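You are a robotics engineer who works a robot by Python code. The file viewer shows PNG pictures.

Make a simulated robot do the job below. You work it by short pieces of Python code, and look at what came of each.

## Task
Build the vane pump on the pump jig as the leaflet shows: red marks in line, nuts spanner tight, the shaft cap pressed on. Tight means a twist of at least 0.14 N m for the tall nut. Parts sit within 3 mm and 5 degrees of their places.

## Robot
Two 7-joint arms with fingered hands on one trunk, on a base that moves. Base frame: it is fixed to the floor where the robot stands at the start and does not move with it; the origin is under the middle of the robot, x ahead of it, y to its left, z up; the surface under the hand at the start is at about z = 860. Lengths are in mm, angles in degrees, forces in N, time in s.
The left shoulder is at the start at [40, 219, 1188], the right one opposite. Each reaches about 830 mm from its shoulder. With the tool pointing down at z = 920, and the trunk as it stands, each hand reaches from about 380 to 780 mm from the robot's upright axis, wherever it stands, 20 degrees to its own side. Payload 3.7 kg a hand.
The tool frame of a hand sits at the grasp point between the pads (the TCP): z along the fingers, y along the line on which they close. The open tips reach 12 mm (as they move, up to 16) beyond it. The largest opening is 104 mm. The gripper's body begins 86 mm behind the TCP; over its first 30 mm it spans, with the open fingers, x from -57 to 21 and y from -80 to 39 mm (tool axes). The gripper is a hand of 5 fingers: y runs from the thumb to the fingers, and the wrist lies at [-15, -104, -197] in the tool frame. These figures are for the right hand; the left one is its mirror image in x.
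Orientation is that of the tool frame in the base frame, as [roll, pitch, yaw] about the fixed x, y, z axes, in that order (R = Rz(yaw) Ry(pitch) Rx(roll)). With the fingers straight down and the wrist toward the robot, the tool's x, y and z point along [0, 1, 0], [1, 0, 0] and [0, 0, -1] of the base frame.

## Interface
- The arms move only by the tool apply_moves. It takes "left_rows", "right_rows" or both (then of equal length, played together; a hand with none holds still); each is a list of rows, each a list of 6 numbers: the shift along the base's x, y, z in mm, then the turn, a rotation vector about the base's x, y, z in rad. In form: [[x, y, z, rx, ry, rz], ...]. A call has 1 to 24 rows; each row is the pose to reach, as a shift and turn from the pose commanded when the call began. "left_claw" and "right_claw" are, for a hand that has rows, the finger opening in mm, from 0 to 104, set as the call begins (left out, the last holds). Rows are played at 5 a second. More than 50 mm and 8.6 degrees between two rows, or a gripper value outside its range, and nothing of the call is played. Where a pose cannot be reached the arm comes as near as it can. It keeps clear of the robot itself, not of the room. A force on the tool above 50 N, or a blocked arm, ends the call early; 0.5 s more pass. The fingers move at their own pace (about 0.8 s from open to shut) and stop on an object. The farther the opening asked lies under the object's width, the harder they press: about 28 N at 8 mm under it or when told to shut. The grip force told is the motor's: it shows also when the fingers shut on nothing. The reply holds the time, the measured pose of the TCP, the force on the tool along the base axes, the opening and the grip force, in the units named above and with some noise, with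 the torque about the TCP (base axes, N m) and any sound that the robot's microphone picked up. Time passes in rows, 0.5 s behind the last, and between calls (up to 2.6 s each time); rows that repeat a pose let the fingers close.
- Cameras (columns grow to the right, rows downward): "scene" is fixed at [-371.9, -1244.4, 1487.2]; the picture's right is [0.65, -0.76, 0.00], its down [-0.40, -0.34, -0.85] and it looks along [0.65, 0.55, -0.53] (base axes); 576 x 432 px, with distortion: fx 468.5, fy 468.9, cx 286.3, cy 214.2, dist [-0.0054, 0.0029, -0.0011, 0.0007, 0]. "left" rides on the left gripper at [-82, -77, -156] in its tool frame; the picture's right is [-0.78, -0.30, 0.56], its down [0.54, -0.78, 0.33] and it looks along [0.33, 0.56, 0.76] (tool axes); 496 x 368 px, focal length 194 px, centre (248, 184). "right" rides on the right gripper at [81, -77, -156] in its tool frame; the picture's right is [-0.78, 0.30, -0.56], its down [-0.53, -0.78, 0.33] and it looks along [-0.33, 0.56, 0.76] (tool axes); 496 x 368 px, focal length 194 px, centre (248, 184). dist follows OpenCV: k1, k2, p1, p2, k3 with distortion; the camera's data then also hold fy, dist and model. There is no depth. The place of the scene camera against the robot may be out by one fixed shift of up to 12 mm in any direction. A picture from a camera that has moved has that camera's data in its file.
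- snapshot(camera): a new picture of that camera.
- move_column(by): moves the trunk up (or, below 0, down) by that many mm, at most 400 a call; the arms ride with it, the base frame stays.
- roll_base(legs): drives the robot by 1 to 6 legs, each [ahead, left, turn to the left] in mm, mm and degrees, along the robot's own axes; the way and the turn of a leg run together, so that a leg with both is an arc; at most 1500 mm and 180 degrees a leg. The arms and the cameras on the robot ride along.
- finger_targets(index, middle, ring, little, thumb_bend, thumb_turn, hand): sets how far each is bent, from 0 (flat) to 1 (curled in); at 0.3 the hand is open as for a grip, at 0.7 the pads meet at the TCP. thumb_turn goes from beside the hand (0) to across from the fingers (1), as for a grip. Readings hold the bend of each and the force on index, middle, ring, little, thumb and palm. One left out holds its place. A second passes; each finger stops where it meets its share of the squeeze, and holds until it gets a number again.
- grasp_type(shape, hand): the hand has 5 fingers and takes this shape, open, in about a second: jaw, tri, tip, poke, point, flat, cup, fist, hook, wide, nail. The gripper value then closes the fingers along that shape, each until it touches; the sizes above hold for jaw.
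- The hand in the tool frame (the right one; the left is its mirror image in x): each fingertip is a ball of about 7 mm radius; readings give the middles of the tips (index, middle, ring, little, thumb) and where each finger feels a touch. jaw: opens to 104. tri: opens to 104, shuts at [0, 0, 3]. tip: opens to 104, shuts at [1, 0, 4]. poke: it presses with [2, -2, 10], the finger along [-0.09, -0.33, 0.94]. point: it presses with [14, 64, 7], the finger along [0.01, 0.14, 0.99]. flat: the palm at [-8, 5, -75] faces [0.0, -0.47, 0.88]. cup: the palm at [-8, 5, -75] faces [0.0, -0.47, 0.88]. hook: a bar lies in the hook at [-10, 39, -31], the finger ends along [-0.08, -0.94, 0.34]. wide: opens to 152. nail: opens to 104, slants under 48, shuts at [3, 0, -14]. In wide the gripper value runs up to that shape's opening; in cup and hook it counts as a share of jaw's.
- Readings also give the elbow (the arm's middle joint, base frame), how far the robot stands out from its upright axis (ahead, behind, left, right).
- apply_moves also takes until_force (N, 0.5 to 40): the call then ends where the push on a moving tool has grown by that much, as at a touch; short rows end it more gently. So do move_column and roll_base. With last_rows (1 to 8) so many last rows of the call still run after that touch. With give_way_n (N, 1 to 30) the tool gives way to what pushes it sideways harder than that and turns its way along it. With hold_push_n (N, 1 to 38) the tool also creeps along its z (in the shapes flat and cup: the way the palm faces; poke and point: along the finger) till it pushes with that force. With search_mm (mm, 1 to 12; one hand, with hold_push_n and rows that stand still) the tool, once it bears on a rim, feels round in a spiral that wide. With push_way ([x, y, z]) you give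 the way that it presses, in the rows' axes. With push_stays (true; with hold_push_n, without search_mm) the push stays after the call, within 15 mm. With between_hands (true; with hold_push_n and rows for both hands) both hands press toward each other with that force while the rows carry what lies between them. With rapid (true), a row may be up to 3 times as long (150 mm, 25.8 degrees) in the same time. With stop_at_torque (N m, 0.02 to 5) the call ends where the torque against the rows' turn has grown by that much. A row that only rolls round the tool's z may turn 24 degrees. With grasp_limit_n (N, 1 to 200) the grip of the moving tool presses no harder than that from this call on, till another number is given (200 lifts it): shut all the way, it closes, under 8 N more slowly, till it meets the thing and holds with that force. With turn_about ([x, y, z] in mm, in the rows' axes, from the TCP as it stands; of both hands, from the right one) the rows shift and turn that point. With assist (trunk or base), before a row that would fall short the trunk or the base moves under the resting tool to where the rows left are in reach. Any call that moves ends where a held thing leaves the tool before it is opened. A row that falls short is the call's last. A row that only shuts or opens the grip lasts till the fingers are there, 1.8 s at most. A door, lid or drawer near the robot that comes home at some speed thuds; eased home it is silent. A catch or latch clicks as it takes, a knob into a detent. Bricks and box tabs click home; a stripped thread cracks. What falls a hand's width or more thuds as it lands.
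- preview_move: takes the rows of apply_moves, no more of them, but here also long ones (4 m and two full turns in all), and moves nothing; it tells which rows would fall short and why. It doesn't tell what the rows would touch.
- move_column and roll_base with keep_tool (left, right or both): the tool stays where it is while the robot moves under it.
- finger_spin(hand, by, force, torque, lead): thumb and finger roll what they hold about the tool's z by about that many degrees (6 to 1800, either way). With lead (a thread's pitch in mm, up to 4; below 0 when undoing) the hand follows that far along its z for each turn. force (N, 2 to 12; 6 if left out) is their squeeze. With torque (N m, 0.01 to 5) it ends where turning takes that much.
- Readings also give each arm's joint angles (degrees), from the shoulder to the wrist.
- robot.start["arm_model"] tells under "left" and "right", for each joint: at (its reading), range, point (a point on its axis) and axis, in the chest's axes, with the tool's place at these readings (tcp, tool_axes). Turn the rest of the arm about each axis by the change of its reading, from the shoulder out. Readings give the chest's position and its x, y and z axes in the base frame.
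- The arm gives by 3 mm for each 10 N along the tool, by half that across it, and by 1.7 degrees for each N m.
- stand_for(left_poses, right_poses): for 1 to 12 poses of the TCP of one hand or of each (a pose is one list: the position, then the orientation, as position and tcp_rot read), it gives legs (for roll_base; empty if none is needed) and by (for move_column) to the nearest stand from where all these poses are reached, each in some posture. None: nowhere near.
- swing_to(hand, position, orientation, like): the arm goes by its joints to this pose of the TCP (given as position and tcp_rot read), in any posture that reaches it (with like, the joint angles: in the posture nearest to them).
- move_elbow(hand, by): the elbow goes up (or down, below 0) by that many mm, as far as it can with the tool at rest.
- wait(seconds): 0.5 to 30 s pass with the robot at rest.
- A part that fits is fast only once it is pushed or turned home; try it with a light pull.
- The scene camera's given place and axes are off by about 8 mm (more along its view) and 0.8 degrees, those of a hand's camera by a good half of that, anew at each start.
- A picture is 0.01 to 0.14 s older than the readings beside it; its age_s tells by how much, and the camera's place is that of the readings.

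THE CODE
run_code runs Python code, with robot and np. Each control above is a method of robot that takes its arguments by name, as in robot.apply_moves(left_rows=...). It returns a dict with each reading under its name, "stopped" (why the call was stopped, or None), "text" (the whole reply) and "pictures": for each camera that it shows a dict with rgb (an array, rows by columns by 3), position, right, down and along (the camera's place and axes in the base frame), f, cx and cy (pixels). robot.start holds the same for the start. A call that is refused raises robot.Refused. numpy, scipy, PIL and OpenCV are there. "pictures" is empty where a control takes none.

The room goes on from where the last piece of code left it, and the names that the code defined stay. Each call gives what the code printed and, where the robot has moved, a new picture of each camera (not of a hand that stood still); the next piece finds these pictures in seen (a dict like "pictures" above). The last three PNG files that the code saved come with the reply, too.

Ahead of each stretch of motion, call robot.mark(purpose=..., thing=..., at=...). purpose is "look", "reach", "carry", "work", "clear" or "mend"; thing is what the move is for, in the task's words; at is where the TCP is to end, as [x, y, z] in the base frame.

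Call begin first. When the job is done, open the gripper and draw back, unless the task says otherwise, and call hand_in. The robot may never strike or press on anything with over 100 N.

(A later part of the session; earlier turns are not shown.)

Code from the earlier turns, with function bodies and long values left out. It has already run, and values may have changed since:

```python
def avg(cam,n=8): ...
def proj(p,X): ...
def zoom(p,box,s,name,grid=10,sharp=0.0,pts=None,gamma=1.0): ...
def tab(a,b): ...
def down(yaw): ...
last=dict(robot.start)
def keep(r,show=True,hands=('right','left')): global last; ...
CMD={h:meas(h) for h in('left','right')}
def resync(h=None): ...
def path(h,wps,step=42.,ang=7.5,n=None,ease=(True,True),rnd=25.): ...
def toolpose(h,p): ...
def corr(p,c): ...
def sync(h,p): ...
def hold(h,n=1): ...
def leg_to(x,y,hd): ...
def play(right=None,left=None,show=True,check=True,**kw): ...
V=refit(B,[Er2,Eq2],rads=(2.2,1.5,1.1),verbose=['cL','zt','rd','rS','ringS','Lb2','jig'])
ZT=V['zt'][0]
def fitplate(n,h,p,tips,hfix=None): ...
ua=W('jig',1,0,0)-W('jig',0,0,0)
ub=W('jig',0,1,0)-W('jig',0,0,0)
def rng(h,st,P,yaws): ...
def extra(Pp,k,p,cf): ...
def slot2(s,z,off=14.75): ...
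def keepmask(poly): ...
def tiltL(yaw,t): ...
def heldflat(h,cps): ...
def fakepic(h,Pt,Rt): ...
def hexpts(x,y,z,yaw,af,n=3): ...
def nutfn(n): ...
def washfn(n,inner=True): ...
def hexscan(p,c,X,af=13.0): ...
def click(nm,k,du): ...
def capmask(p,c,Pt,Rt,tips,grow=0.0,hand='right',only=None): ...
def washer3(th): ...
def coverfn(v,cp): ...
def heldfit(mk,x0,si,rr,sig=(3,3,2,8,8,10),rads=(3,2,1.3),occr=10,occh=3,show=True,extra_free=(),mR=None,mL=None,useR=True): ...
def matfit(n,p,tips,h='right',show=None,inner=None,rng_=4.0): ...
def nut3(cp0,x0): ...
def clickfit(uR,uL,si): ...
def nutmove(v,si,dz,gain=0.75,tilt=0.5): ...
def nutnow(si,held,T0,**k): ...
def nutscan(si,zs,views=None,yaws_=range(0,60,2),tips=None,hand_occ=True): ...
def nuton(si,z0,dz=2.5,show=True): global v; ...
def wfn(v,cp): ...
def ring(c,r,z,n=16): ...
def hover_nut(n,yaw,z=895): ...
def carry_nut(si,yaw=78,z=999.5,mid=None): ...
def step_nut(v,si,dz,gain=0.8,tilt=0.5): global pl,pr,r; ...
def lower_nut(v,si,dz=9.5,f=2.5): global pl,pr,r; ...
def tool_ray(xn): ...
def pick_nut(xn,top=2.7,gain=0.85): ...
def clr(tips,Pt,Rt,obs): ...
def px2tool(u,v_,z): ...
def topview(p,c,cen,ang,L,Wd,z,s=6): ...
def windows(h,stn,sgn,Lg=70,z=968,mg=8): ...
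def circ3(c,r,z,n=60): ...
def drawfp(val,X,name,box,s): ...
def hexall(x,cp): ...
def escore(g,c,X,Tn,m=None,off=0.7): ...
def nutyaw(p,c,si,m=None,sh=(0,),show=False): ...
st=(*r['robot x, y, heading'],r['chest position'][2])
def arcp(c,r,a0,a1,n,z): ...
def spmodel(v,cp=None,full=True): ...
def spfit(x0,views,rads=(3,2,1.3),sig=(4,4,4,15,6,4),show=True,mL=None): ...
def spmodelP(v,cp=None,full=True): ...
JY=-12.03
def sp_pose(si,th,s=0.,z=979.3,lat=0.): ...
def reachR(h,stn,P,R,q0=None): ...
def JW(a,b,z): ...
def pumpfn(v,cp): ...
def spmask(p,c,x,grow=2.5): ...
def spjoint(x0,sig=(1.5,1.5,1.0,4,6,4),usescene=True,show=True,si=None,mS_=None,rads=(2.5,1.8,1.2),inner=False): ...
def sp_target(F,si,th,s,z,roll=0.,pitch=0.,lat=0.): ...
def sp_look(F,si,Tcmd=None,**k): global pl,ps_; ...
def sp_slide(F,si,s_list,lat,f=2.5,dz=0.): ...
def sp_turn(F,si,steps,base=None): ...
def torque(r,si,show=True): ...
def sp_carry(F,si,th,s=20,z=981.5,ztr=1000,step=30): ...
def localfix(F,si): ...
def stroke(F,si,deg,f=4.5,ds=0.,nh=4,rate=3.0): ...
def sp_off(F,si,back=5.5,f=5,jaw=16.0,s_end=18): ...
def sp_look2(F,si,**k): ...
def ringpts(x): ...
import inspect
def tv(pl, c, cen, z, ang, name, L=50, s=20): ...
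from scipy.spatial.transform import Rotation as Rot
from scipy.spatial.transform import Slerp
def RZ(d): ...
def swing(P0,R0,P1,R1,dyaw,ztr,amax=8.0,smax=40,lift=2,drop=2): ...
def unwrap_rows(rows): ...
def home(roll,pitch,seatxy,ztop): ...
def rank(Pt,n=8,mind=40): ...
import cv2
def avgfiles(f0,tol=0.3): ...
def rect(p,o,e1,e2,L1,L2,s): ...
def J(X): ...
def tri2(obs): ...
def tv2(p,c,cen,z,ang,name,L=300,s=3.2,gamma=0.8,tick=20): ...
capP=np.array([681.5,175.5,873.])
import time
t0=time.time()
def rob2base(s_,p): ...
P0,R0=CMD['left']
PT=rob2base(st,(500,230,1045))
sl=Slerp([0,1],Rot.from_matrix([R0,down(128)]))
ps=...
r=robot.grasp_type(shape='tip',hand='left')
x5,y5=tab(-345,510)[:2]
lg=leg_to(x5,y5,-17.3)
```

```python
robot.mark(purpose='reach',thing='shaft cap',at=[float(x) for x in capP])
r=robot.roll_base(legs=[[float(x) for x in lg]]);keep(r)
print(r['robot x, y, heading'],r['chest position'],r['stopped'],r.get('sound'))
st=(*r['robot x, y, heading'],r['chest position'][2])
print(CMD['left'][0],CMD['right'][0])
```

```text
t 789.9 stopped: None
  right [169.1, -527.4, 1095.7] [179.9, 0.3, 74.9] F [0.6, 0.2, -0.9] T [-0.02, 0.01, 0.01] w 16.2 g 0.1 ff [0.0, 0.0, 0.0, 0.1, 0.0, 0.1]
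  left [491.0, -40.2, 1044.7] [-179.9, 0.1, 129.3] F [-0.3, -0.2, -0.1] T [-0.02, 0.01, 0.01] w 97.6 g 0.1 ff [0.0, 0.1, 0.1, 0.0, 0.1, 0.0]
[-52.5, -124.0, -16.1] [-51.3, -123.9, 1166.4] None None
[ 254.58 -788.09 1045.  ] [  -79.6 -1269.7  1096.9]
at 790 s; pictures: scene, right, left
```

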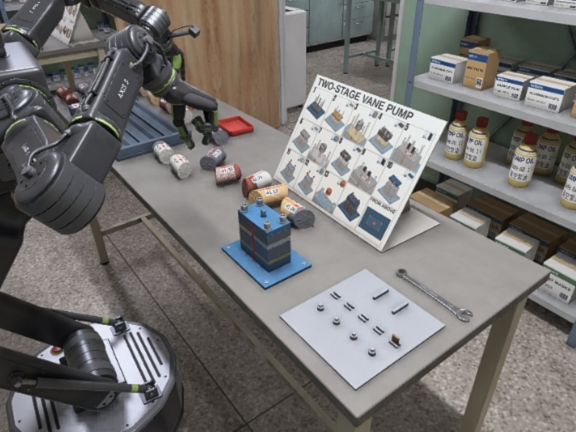

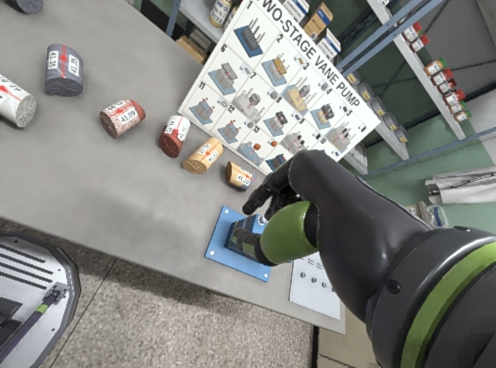

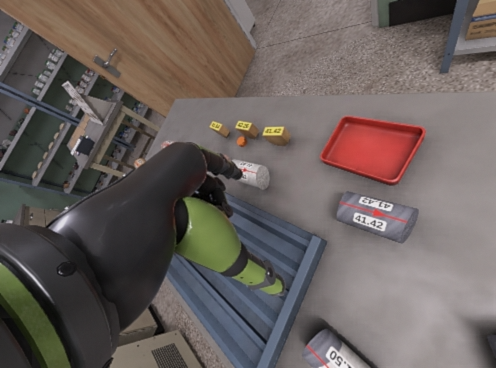

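```python
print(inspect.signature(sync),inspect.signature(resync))
LC1=avg('left',10);RC1=avg('right',6)
sync('left',LC1);sync('right',RC1)
print(CMD['left'][0],CMD['right'][0])
c1_=corr(LC1,V['cL'])
zoom(LC1,(200,105,300,195),10,'a.png',pts=None,gamma=0.9)
tv2(LC1,c1_,[681.5,175.5],875,JY,'b.png',L=240,s=4,tick=20)
tv2(LC1,c1_,[681.5,175.5],903,JY,'c.png',L=240,s=4,tick=20)
```

```text
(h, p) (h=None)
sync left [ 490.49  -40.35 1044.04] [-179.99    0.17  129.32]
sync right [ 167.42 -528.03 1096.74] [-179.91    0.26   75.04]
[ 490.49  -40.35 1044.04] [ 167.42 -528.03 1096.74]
at 796 s; pictures: a.png, b.png, c.png
```

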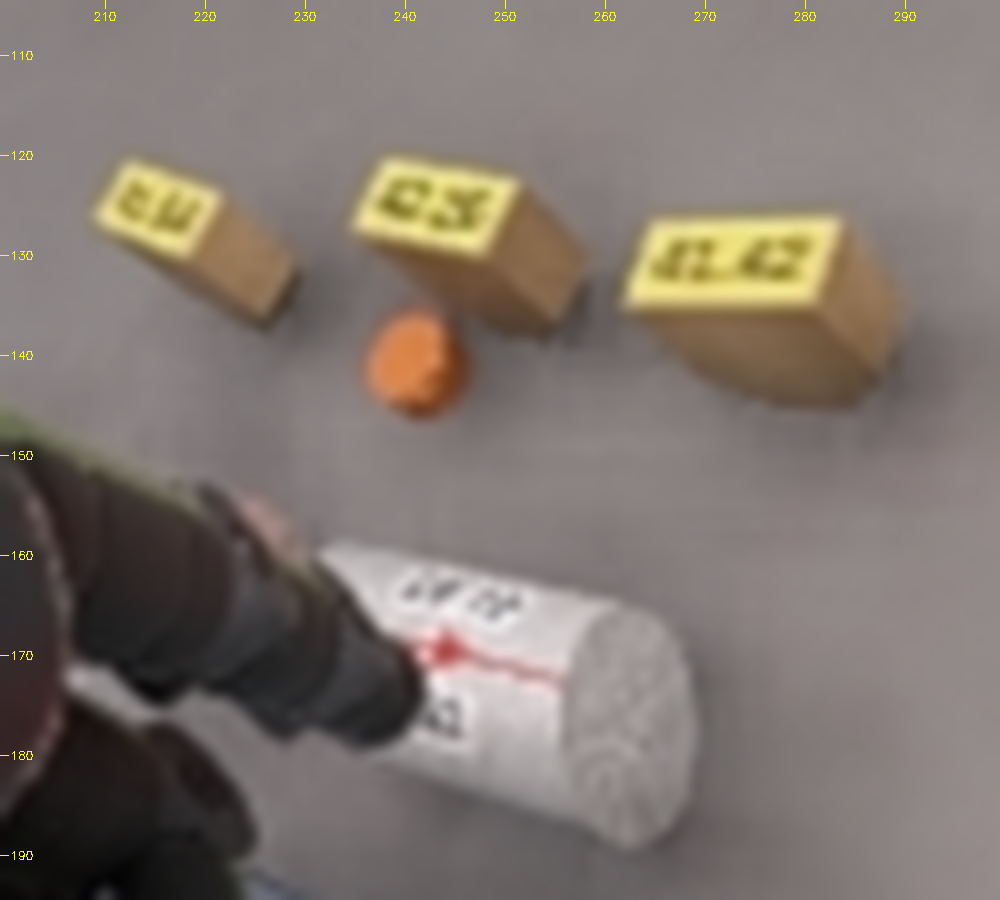

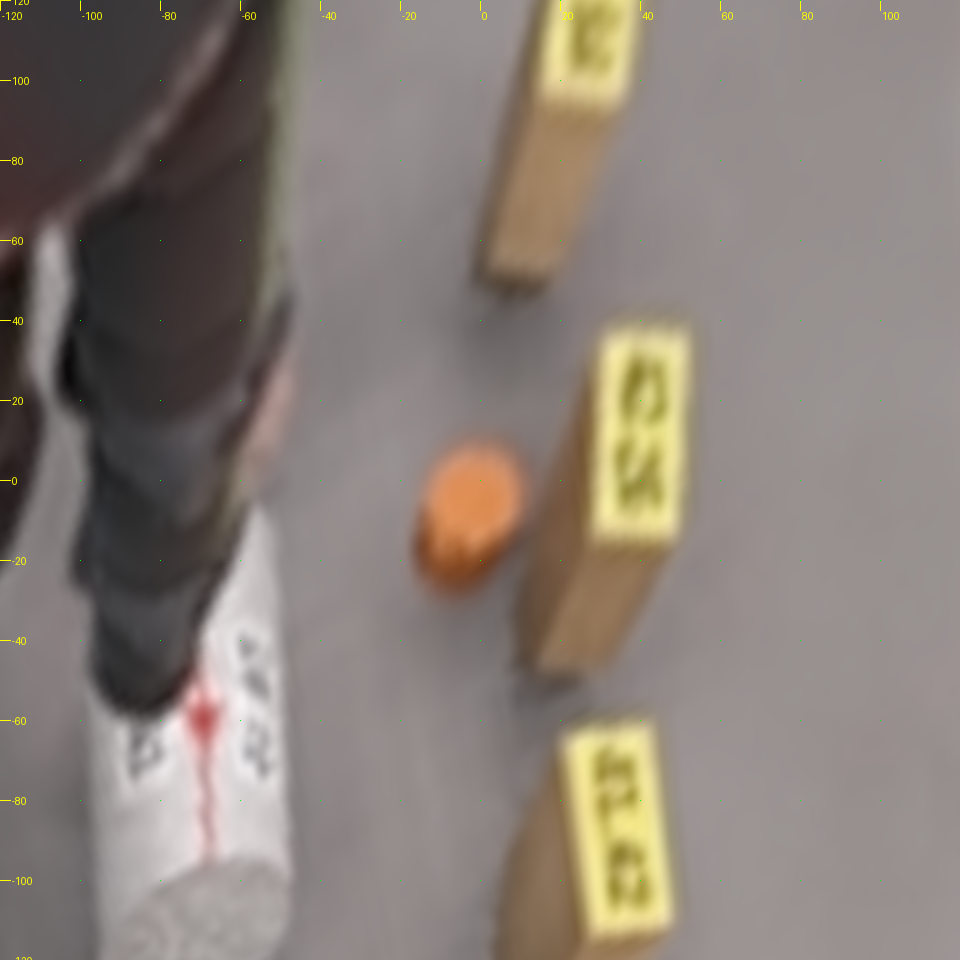

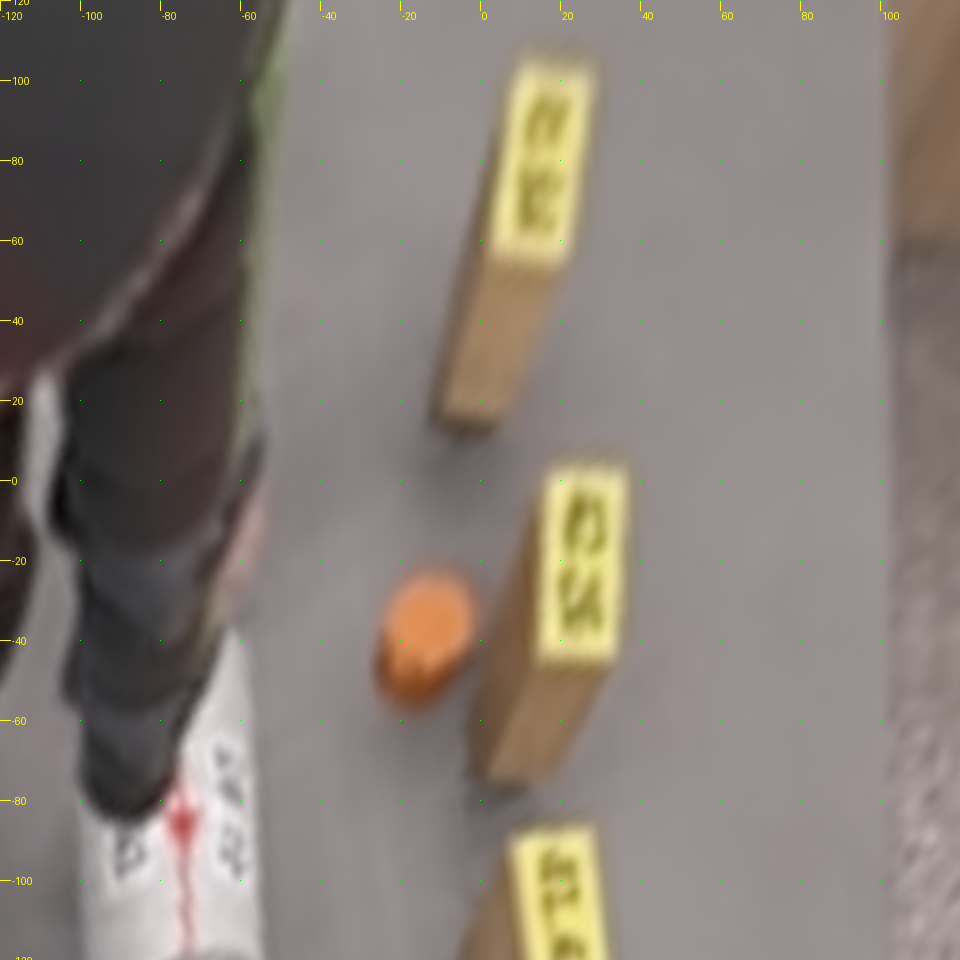

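```python
capP=np.r_[np.array([681.5,175.5])-1.5*np.array(ua)[:2]-3.5*np.array(ub)[:2],875]
print(capP, rng('left',st,capP,[150,156,162]))
ps=path('left',[(np.r_[capP[:2]+[-35,-40],1000],150),(np.r_[capP[:2],960],156),(np.r_[capP[:2],938],156)],step=44,ang=7)
robot.mark(purpose='reach',thing='shaft cap',at=[float(x) for x in capP])
r=play(left=ps,left_claw=36)
LC2=avg('left',10);c2_=corr(LC2,V['cL'])
zoom(LC2,(215,160,345,290),8,'a.png',gamma=0.9)
tv2(LC2,c2_,capP,875,JY,'b.png',L=160,s=6,tick=10)
tv2(LC2,c2_,capP,900,JY,'c.png',L=160,s=6,tick=10)
print(toolpose(LC2,'left') if True else '')
```

```text
[679.3  172.39 875.  ] [33, 31, 29]
t 799.4 stopped: None
  left [681.0, 171.1, 939.3] [179.9, -0.1, 155.9] F [0.3, 0.2, -0.2] T [0.01, 0.02, 0.02] w 36.1 g 0.0 ff [0.0, 0.1, 0.0, 0.1, 0.0, 0.0]
  >> left joints allow a turn about the tool's z of: [110.0, -10.0]
Traceback (most recent call last):
  File "code362", line 10, in <module>
    print(toolpose(LC2,'left') if True else '')
          ~~~~~~~~^^^^^^^^^^^^
  File "code20", line 4, in toolpose
    t,A=CT[h]; Ac=np.stack([p['right'],p['down'],p['along']],1); R=Rot.from_matrix(Ac@A.T).as_matrix()
        ~~^^^
TypeError: unhashable type: 'dict'
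at 799 s; pictures: scene, left, a.png, b.png, c.png
```

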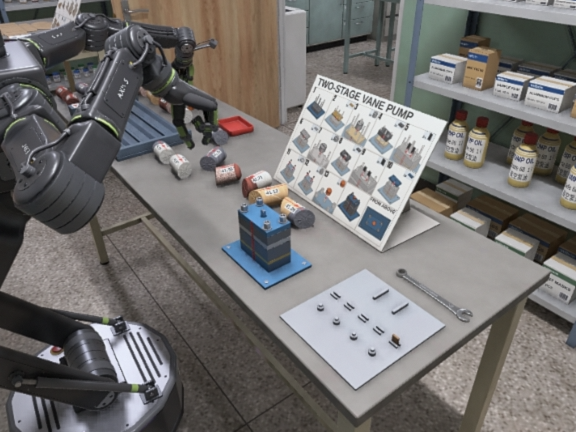

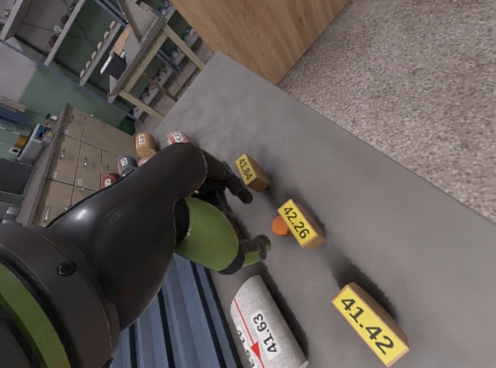

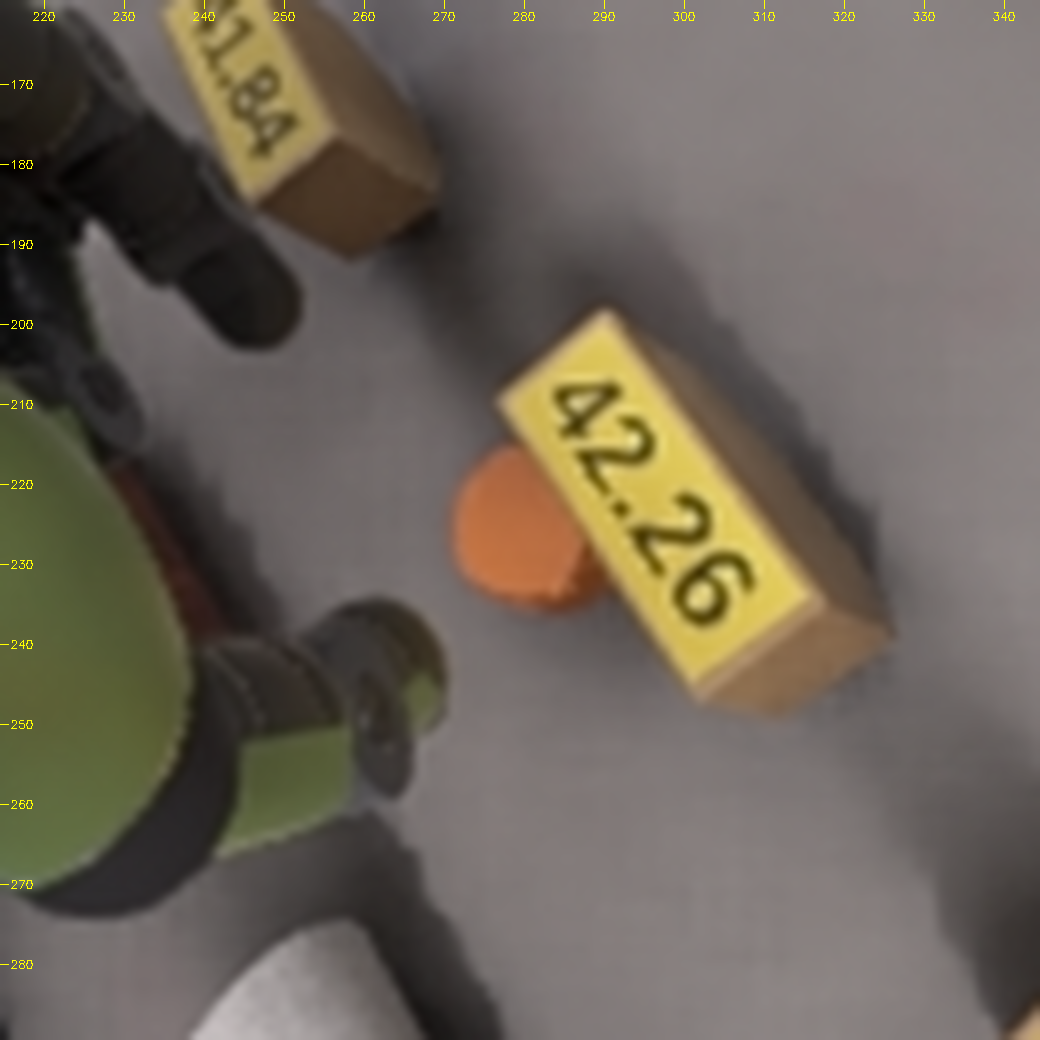

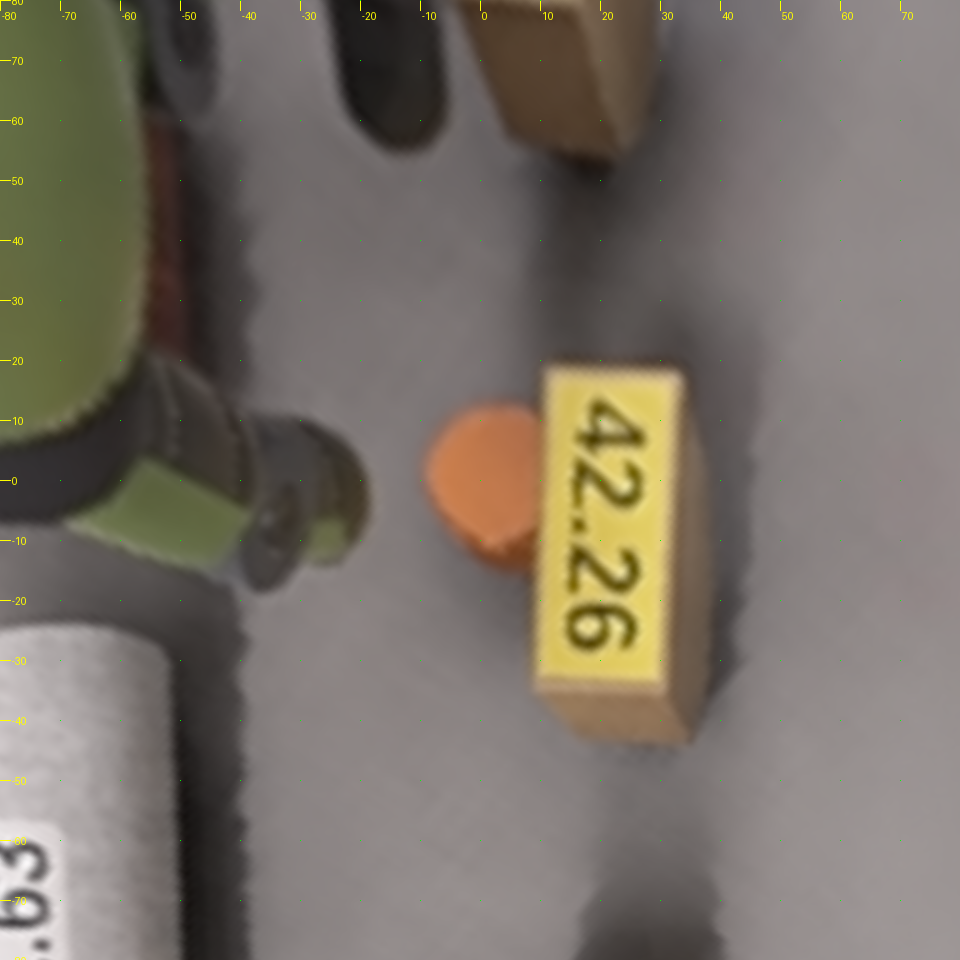

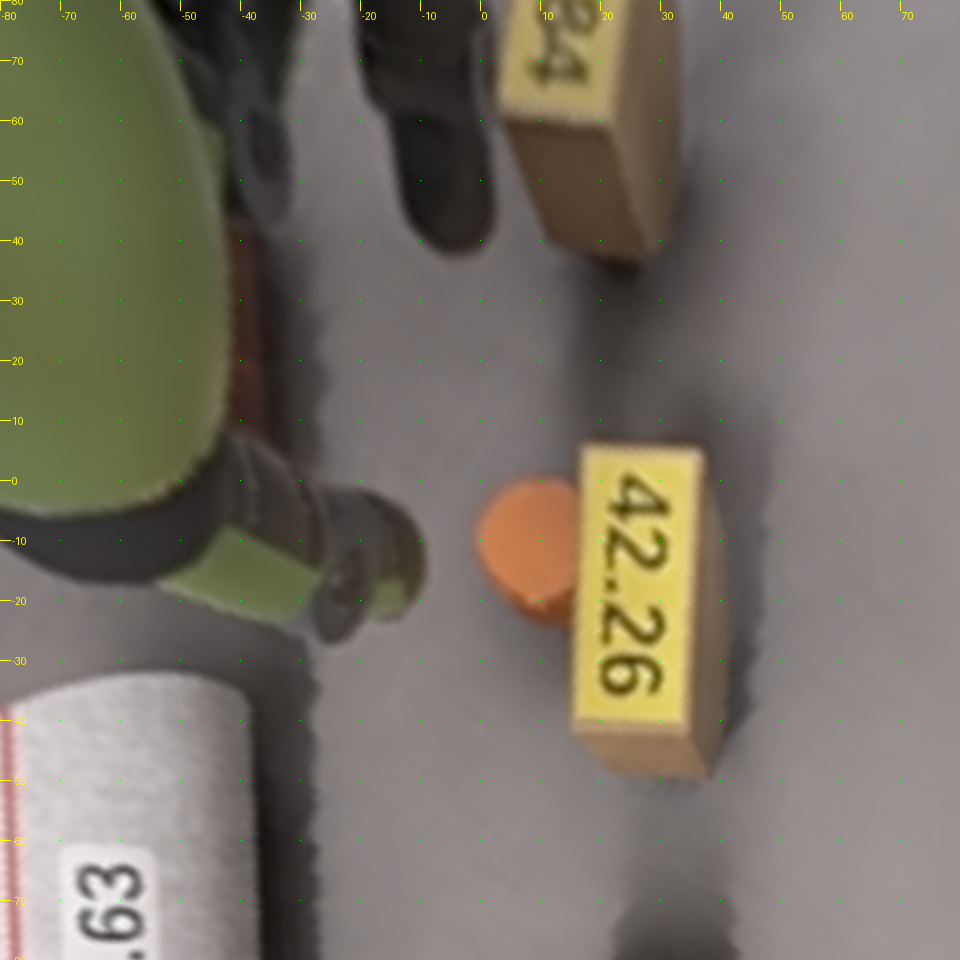

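```python
from scipy.optimize import least_squares
from scipy.spatial import ConvexHull
def orange(p):
    im=(p['rgbf'] if 'rgbf' in p else p['rgb']).astype(np.float32)
    return (im[...,0]-im[...,1])/(im[...,0]+im[...,1]+30)
def capcont(p,c,X,R_=22,thr=None,S=8,show=None,excl=None):
    u,v=np.array(proj(c,np.array([X],float))).ravel()[:2]
    u0,v0=int(u-R_),int(v-R_)
    im=(p['rgbf'] if 'rgbf' in p else p['rgb']).astype(np.float32)[v0:v0+2*R_,u0:u0+2*R_]
    big=cv2.resize(im,None,fx=S,fy=S,interpolation=cv2.INTER_CUBIC)
    o=(big[...,0]-big[...,1])/(big[...,0]+big[...,1]+30)
    if thr is None: thr=0.5*(np.percentile(o[o>0.6*o.max()],30)+np.median(o[o<0.3*o.max()]))
    m=(o>thr).astype(np.uint8)
    n,lab,stt,cen=cv2.connectedComponentsWithStats(m)
    k=1+int(np.argmin([np.hypot(*(cen[i]-R_*S))+ (0 if stt[i,4]>300 else 1e4) for i in range(1,n)]))
    cs_,_=cv2.findContours((lab==k).astype(np.uint8),cv2.RETR_EXTERNAL,cv2.CHAIN_APPROX_NONE)
    q=max(cs_,key=len)[::4,0,:].astype(float)
    q=(q+0.5)/S-0.5+[u0,v0]
    return q
def cylhull(c,x,r,h,r2=None):
    # x: top centre (3) + tilt about base x,y (deg)
    Rr=Rot.from_euler('xy',x[3:5],degrees=True).as_matrix()
    a=np.linspace(0,2*np.pi,72,endpoint=False);cc=np.stack([np.cos(a),np.sin(a),0*a],1)
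    P=np.vstack([r*cc,(r2 or r)*cc+[0,0,-h]])@Rr.T+x[:3]
    uv=np.array(proj(c,P));uv=uv if uv.shape[-1]==2 else uv.T
    return uv
def hulld(uv,q):
    E=ConvexHull(uv).equations
    return (q@E[:,:2].T+E[:,2]).max(1)
q1=capcont(LC1,c1_,capP-[0,0,8],R_=12);q2=capcont(LC2,c2_,capP-[0,0,8],R_=18)
# drop the part along the block in view 2
e=np.array([[276.5,209],[301.5,247]]);nrm=np.array([e[1,1]-e[0,1],e[0,0]-e[1,0]]);nrm/=np.linalg.norm(nrm)
q2=q2[(q2-e[0])@nrm<-1.5]
def res(z):
    x=np.r_[z[:2],ZT+z[2],0,0]
    return np.r_[hulld(cylhull(c1_,np.r_[x[:2]+z[4:6],x[2:]],z[3],z[2]),q1),hulld(cylhull(c2_,x,z[3],z[2]),q2),z[4:6]/1.5*0.5]
s_=least_squares(res,np.r_[capP[:2]+[2,2],13,12,0,0],loss='soft_l1',f_scale=0.3)
print(np.round(s_.x,2),np.sqrt(np.mean(s_.fun**2)),J(np.r_[s_.x[:2],860])-J(capP))
zc=s_.x
zoom(LC2,(262,205,302,245),24,'a.png',pts=np.vstack([cylhull(c2_,np.r_[zc[:2],ZT+zc[2],0,0],zc[3],zc[2])[::2]]))
zoom(LC1,(229,129,255,155),36,'b.png',pts=np.vstack([cylhull(c1_,np.r_[zc[:2]+zc[4:6],ZT+zc[2],0,0],zc[3],zc[2])[::2]]))
print(toolpose('left',LC2)[0],CMD['left'][0],last['left_fingertips'])
```

```text
[682.26 173.55  13.12  12.37  -0.28   0.93] 0.2728627767177153 [  2.7   1.8 -15. ]
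[680.18 171.92 937.22] [679.3  172.39 938.  ] [[-1.3, 24.8, 3.7], [9.1, -3.7, -46.8], [24.2, -7.5, -55.9], [35.3, -8.0, -61.1], [-0.6, -24.9, 3.4]]
at 799 s; pictures: a.png, b.png
```

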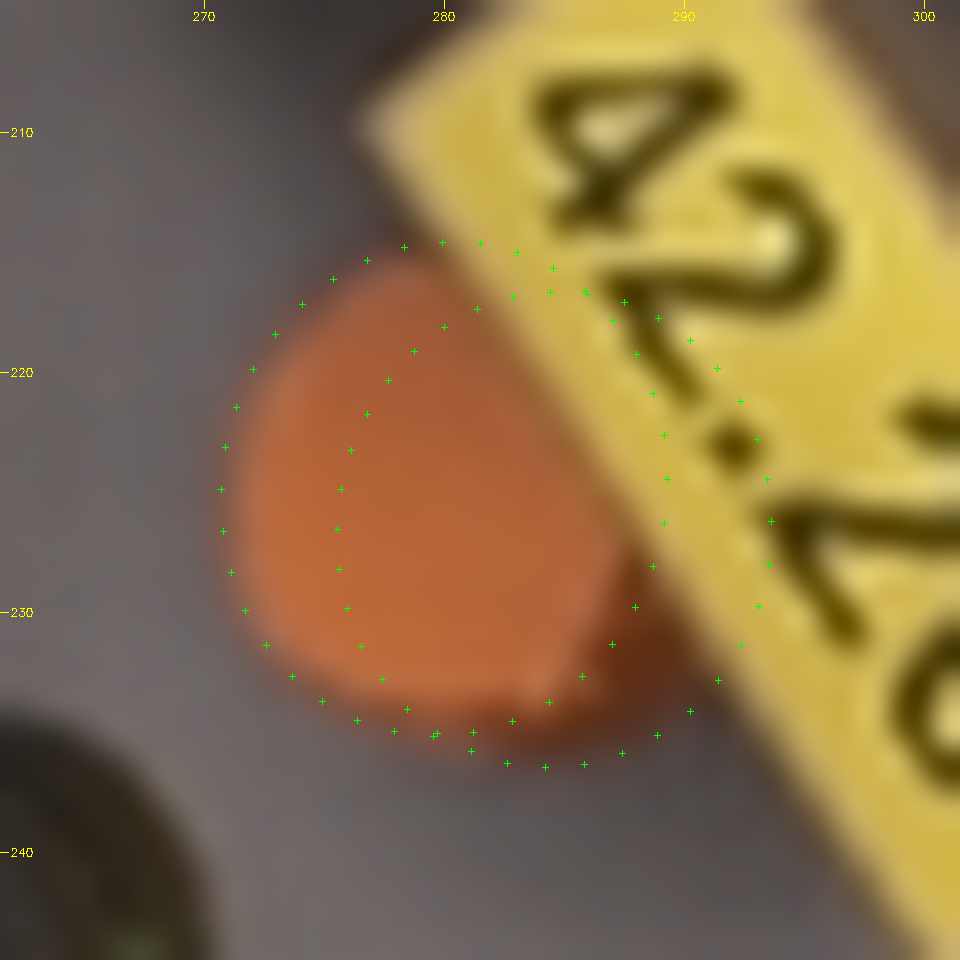

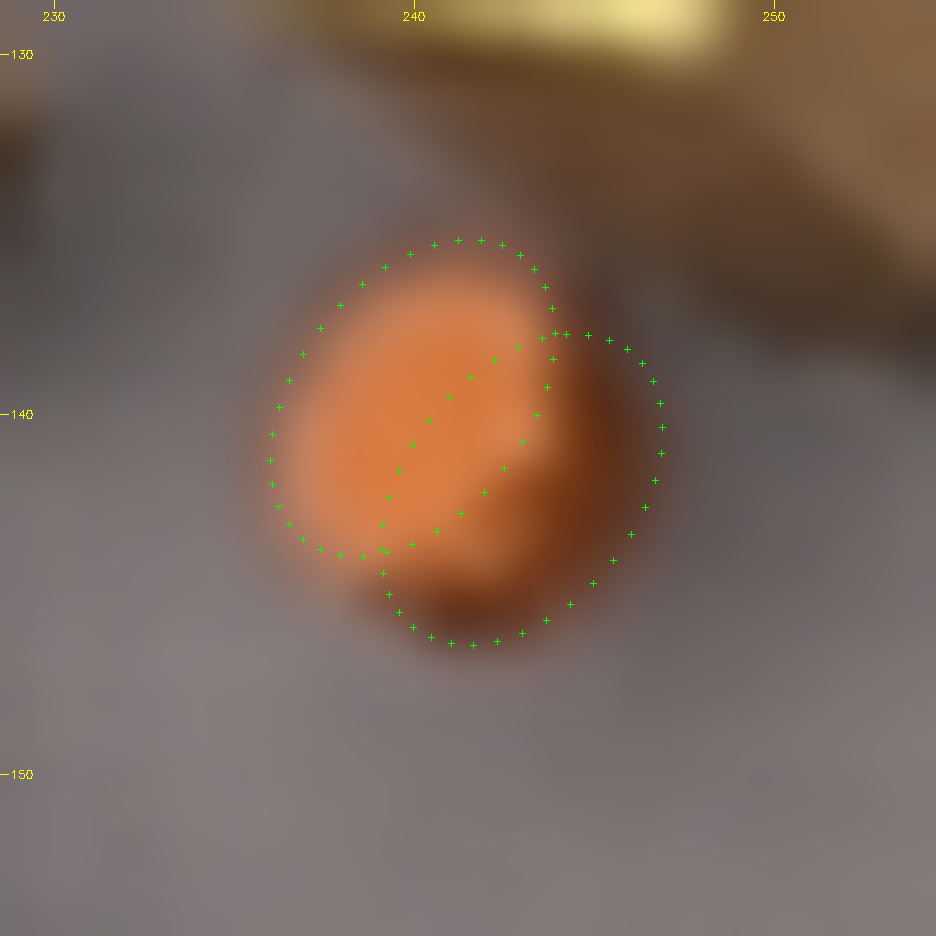

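```python
Pg=np.array([680.9,174.5,872.3])
ps=path('left',[(np.r_[Pg[:2],922],156),(np.r_[Pg[:2],890],156)],n=4)
r=play(left=ps,check=False,until_force=4)
LC3=avg('left',10);c3_=corr(LC3,V['cL'])
Pt,Rt=toolpose('left',LC3)
tips=np.array(last['left_fingertips'])[[0,4]]
a=np.linspace(0,2*np.pi,24,endpoint=False)
def ballpts(c,C,r=7):
    d=C-c['position'];d/=np.linalg.norm(d);e1=np.cross(d,[0,0,1.]);e1/=np.linalg.norm(e1);e2=np.cross(d,e1)
    uv=np.array(proj(c,C+r*(np.cos(a)[:,None]*e1+np.sin(a)[:,None]*e2)));return uv if uv.shape[-1]==2 else uv.T
pts=np.vstack([ballpts(c3_,Pt+Rt@t) for t in tips]+[cylhull(c3_,np.r_[zc[:2],ZT+zc[2],0,0],zc[3],zc[2])[:72:2]])
zoom(LC3,(215,170,315,270),10,'a.png',gamma=0.8,pts=pts)
tv2(LC3,c3_,zc[:2],873.3,JY,'b.png',L=120,s=8,tick=10)
print(Pt,CMD['left'][0],Rt.T@(np.r_[zc[:2],873]-Pt))
```

```text
t 801.7 stopped: None
  left [680.6, 175.2, 889.6] [179.9, -0.2, 155.9] F [-0.4, 0.5, -1.2] T [-0.02, 0.01, -0.01] w 36.1 g 0.0 ff [0.0, 0.1, 0.0, 0.1, 0.0, 0.1]
  >> left joints allow a turn about the tool's z of: [110.0, -10.0]
[679.53 173.75 889.1 ] [680.9 174.5 890. ] [-2.6   0.88 16.1 ]
at 802 s; pictures: scene, left, a.png, b.png
```

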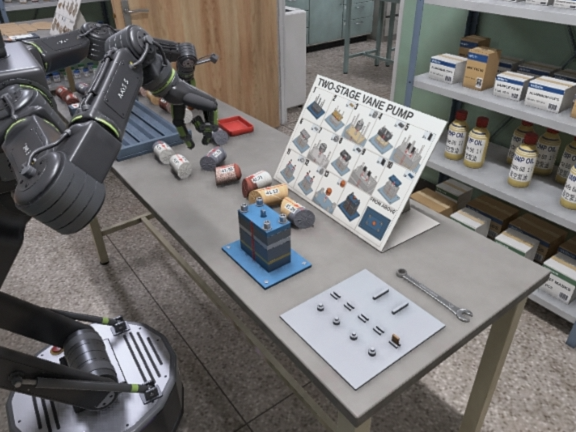

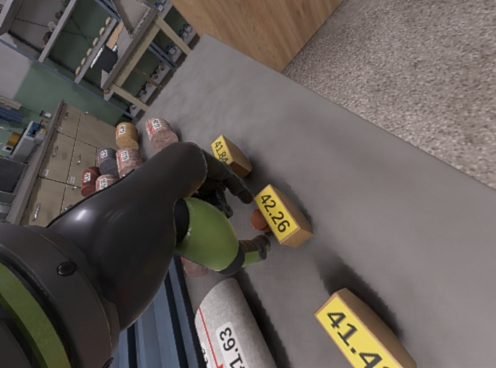

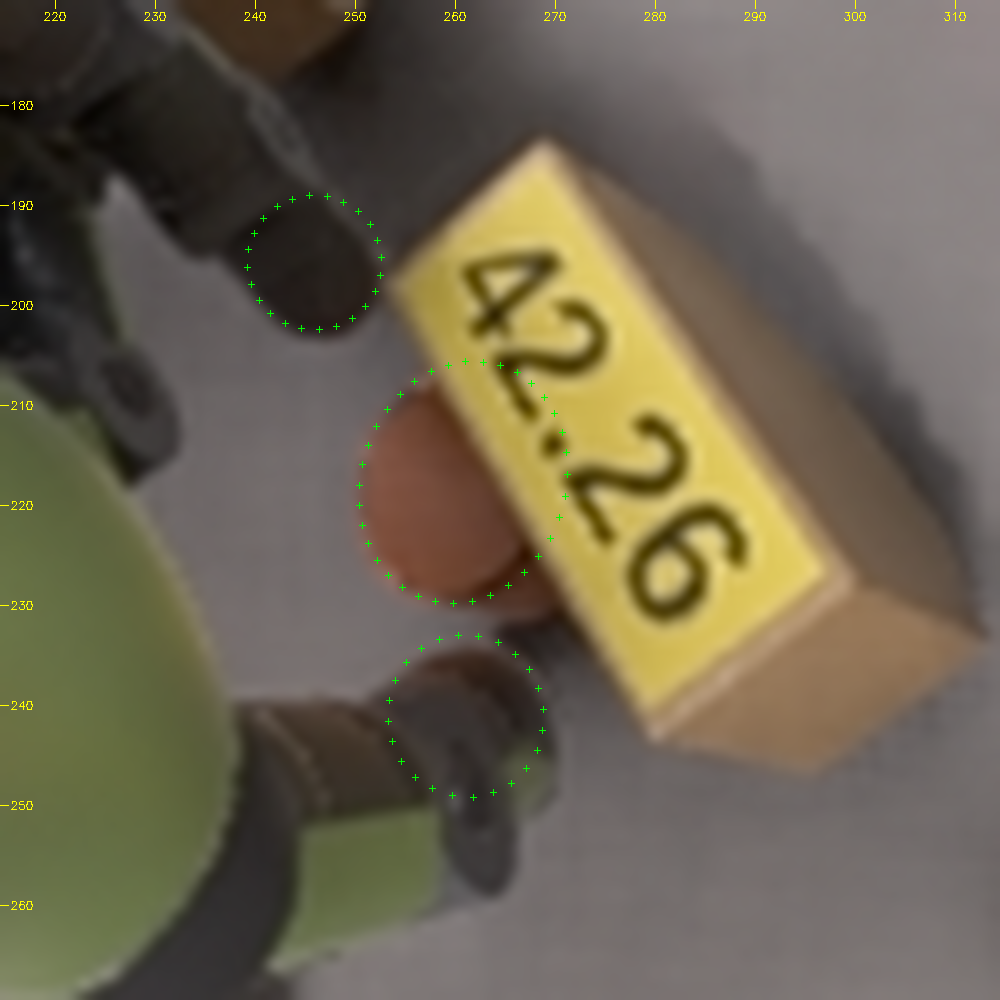

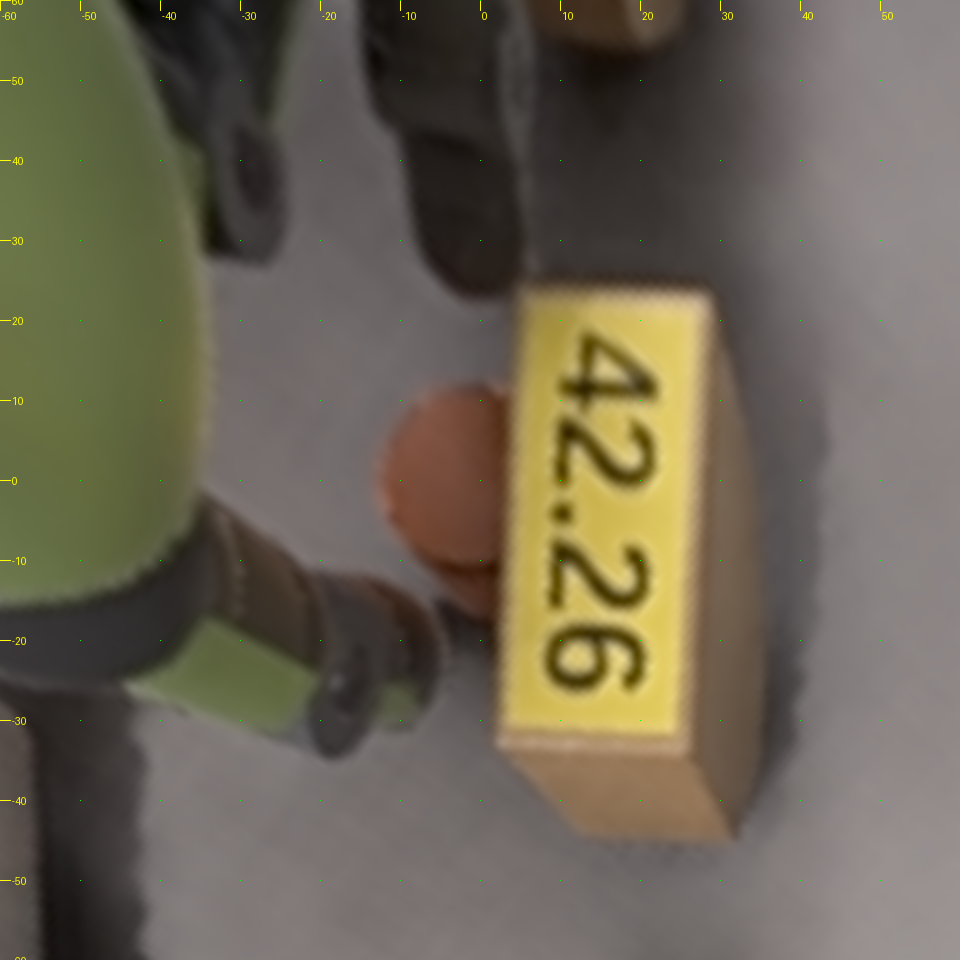

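```python
Rg=down(156)
Pg=np.r_[Pg[:2]+ (Rg@np.array([-0.2,1.3,0]))[:2],873.0]
ps=[(Pg+[0,0,z],Rg) for z in (11,5,1.5,0)]
r=play(left=ps,check=False,until_force=3)
if not r['stopped']:
    r=play(left=hold('left',5),check=False,left_claw=0,grasp_limit_n=10)
    print(r['left_fingertips'],r.get('left_touch'))
LC4=avg('left',8)
zoom(LC4,(205,165,305,265),10,'a.png',gamma=0.7)
```

```text
t 803.1 stopped: None
  left [681.4, 174.6, 873.4] [180.0, -0.2, 155.9] F [0.4, 0.7, 1.2] T [0.03, 0.02, 0.0] w 36.1 g 0.0 ff [0.0, 0.0, 0.0, 0.0, 0.1, 0.0]
  >> left joints allow a turn about the tool's z of: [110.0, -10.0]
t 805.1 stopped: None
  left [681.7, 175.1, 873.4] [179.9, -0.2, 155.9] F [0.3, -0.1, -0.5] T [-0.01, -0.01, -0.01] w 19.5 g 4.6 ff [3.6, 0.0, 0.0, 0.0, 3.5, 0.1]
  >> left joints allow a turn about the tool's z of: [110.0, -10.0]
[[-0.3, 14.7, 4.0], [7.5, -3.2, -55.9], [24.3, -6.0, -63.0], [36.2, -7.3, -67.7], [-0.3, -18.9, 3.1]] [[-1.2, 10.3, 4.3], None, None, None, [-1.4, -13.1, 1.5]]
at 805 s; pictures: scene, left, a.png
```

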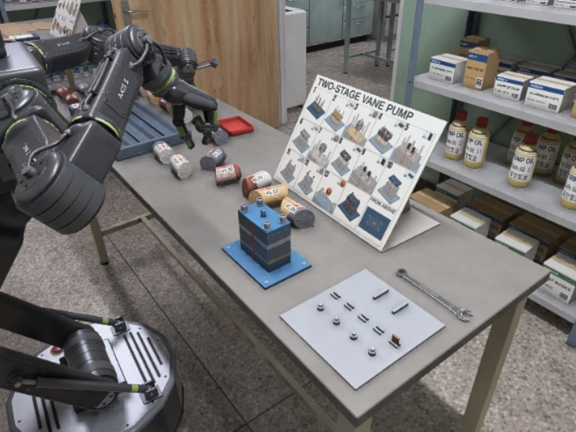

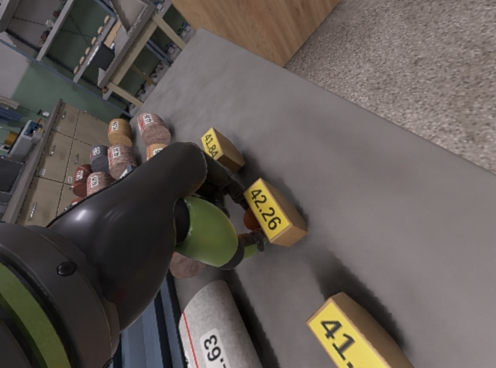

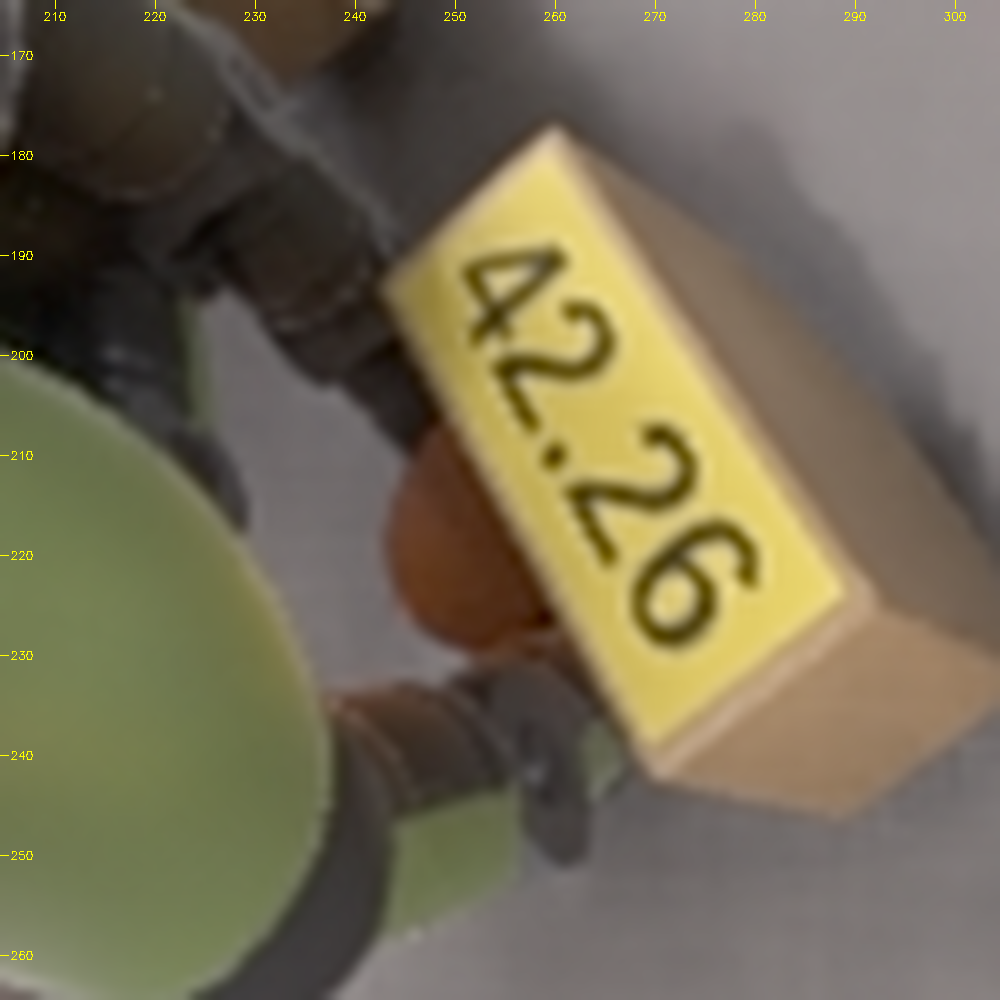

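```python
x6,y6=tab(-400,330)[:2];st6=(x6,y6,-58.0,st[3])
PJ=np.array([192.67,-677.75])
c6,s6=np.cos(np.radians(-58)),np.sin(np.radians(-58));d=PJ-[x6,y6]
rel=(c6*d[0]+s6*d[1],-s6*d[0]+c6*d[1],1032);print(rel,rng('left',st6,np.r_[PJ,985],[30,45,60,80]))
PT=rob2base(st,rel);yT=45+58+st[2]
P0,R0=CMD['left'];UA=np.r_[np.array(ua)[:2],0]
lift=[(P0+[0,0,z]-UA*k,R0) for z,k in ((2,0.5),(8,2),(20,3.5),(38,5))]
save=CMD['left'];CMD['left']=lift[-1]
rest=path('left',[(P0+[0,0,75]-UA*10,154),(np.r_[P0[:2]*0.65+PT[:2]*0.35,1010],130),(PT,yT)],step=44,ang=7.5,ease=(False,True))
CMD['left']=save
ps=lift+rest;print(len(ps),[tuple(np.round(p[0]).astype(int).tolist()) for p in ps])
robot.mark(purpose='carry',thing='shaft cap',at=[192.7,-677.8,982.0])
r=play(left=ps)
print(r['left_fingertips'],r.get('left_touch'))
LC5=avg('left',10)
zoom(LC5,(220,185,290,255),14,'a.png',gamma=0.7)
```

```text
(np.float64(512.7477299890522), np.float64(58.55760975758392), 1032) [32, 25, 20, 15]
17 [(681, 176, 875), (680, 176, 881), (678, 176, 893), (677, 177, 911), (668, 169, 949), (651, 137, 967), (634, 103, 982), (617, 69, 997), (599, 35, 1010), (579, -1, 1014), (558, -36, 1017), (538, -71, 1020), (517, -106, 1023), (496, -141, 1026), (476, -177, 1029), (463, -199, 1031), (456, -210, 1032)]
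t 809.1 stopped: None
  left [455.2, -212.9, 1033.9] [-179.9, 0.0, 86.9] F [-0.4, -0.6, -0.4] T [-0.01, -0.04, -0.02] w 20.4 g 4.6 ff [3.9, 0.0, 0.1, 0.0, 3.8, 0.0]
  >> left joints allow a turn about the tool's z of: [170.0, -120.0]
[[-0.3, 14.7, 4.0], [8.0, -3.0, -56.9], [24.7, -5.1, -63.9], [36.2, -5.8, -68.7], [-0.7, -17.6, 2.6]] [[-0.9, 10.5, 1.9], None, None, None, [-1.7, -12.9, 2.0]]
at 809 s; pictures: scene, left, a.png
```

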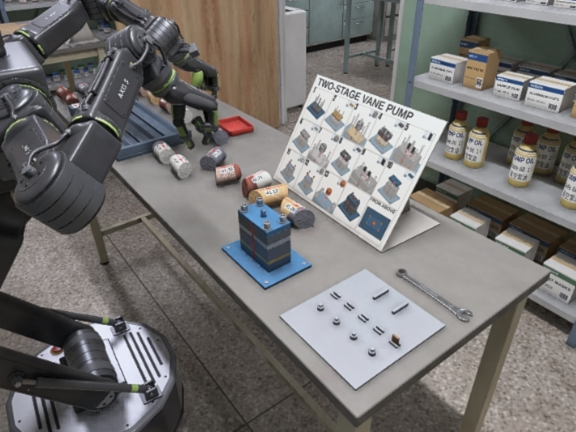

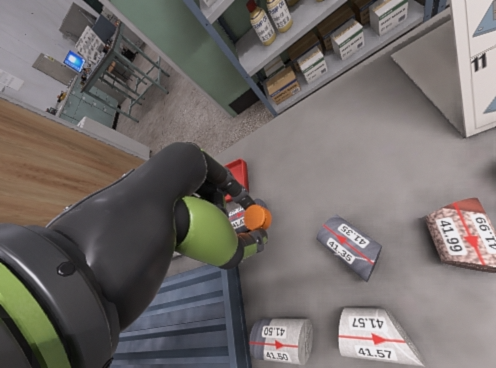

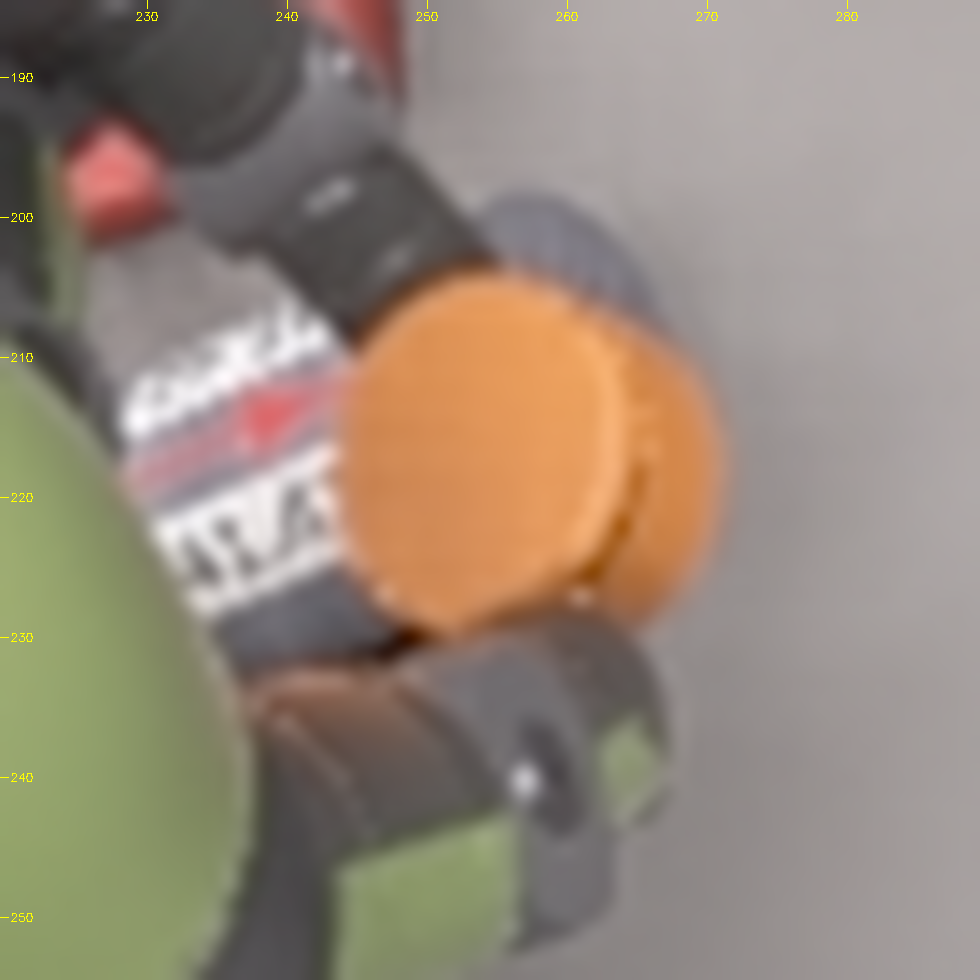

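```python
lg=leg_to(x6,y6,-58.0);print(lg)
r=robot.roll_base(legs=[[float(x) for x in lg]]);keep(r)
print(r['robot x, y, heading'],r['stopped'],r.get('sound'))
st=(*r['robot x, y, heading'],r['chest position'][2])
LC6=avg('left',10);RC6=avg('right',4);SC6=avg('scene',10)
sync('left',LC6);sync('right',RC6)
zoom(SC6,(150,80,240,135),12,'b.png',gamma=0.9)
zoom(LC6,(200,150,360,290),7,'a.png',gamma=0.8)
```

```text
[30.2, -169.3, -41.9]
t 811.9 stopped: None
  right [-240.4, -725.4, 1096.6] [180.0, 0.3, 32.5] F [-0.1, 1.0, 0.0] T [0.0, 0.06, -0.03] w 16.2 g 0.0 ff [0.0, 0.1, 0.1, 0.1, 0.0, 0.0]
  left [185.3, -683.9, 1033.4] [-179.8, 0.1, 44.6] F [0.1, 0.5, -0.1] T [0.02, 0.0, -0.01] w 20.4 g 4.7 ff [3.6, 0.0, 0.0, 0.0, 3.6, 0.0]
[-133.3, -276.1, -58.7] None None
sync left [ 184.3  -683.79 1033.68] [-179.99   -0.08   44.45]
sync right [-241.05 -724.21 1096.58] [-179.95    0.18   32.56]
at 812 s; pictures: scene, right, left, b.png, a.png
```

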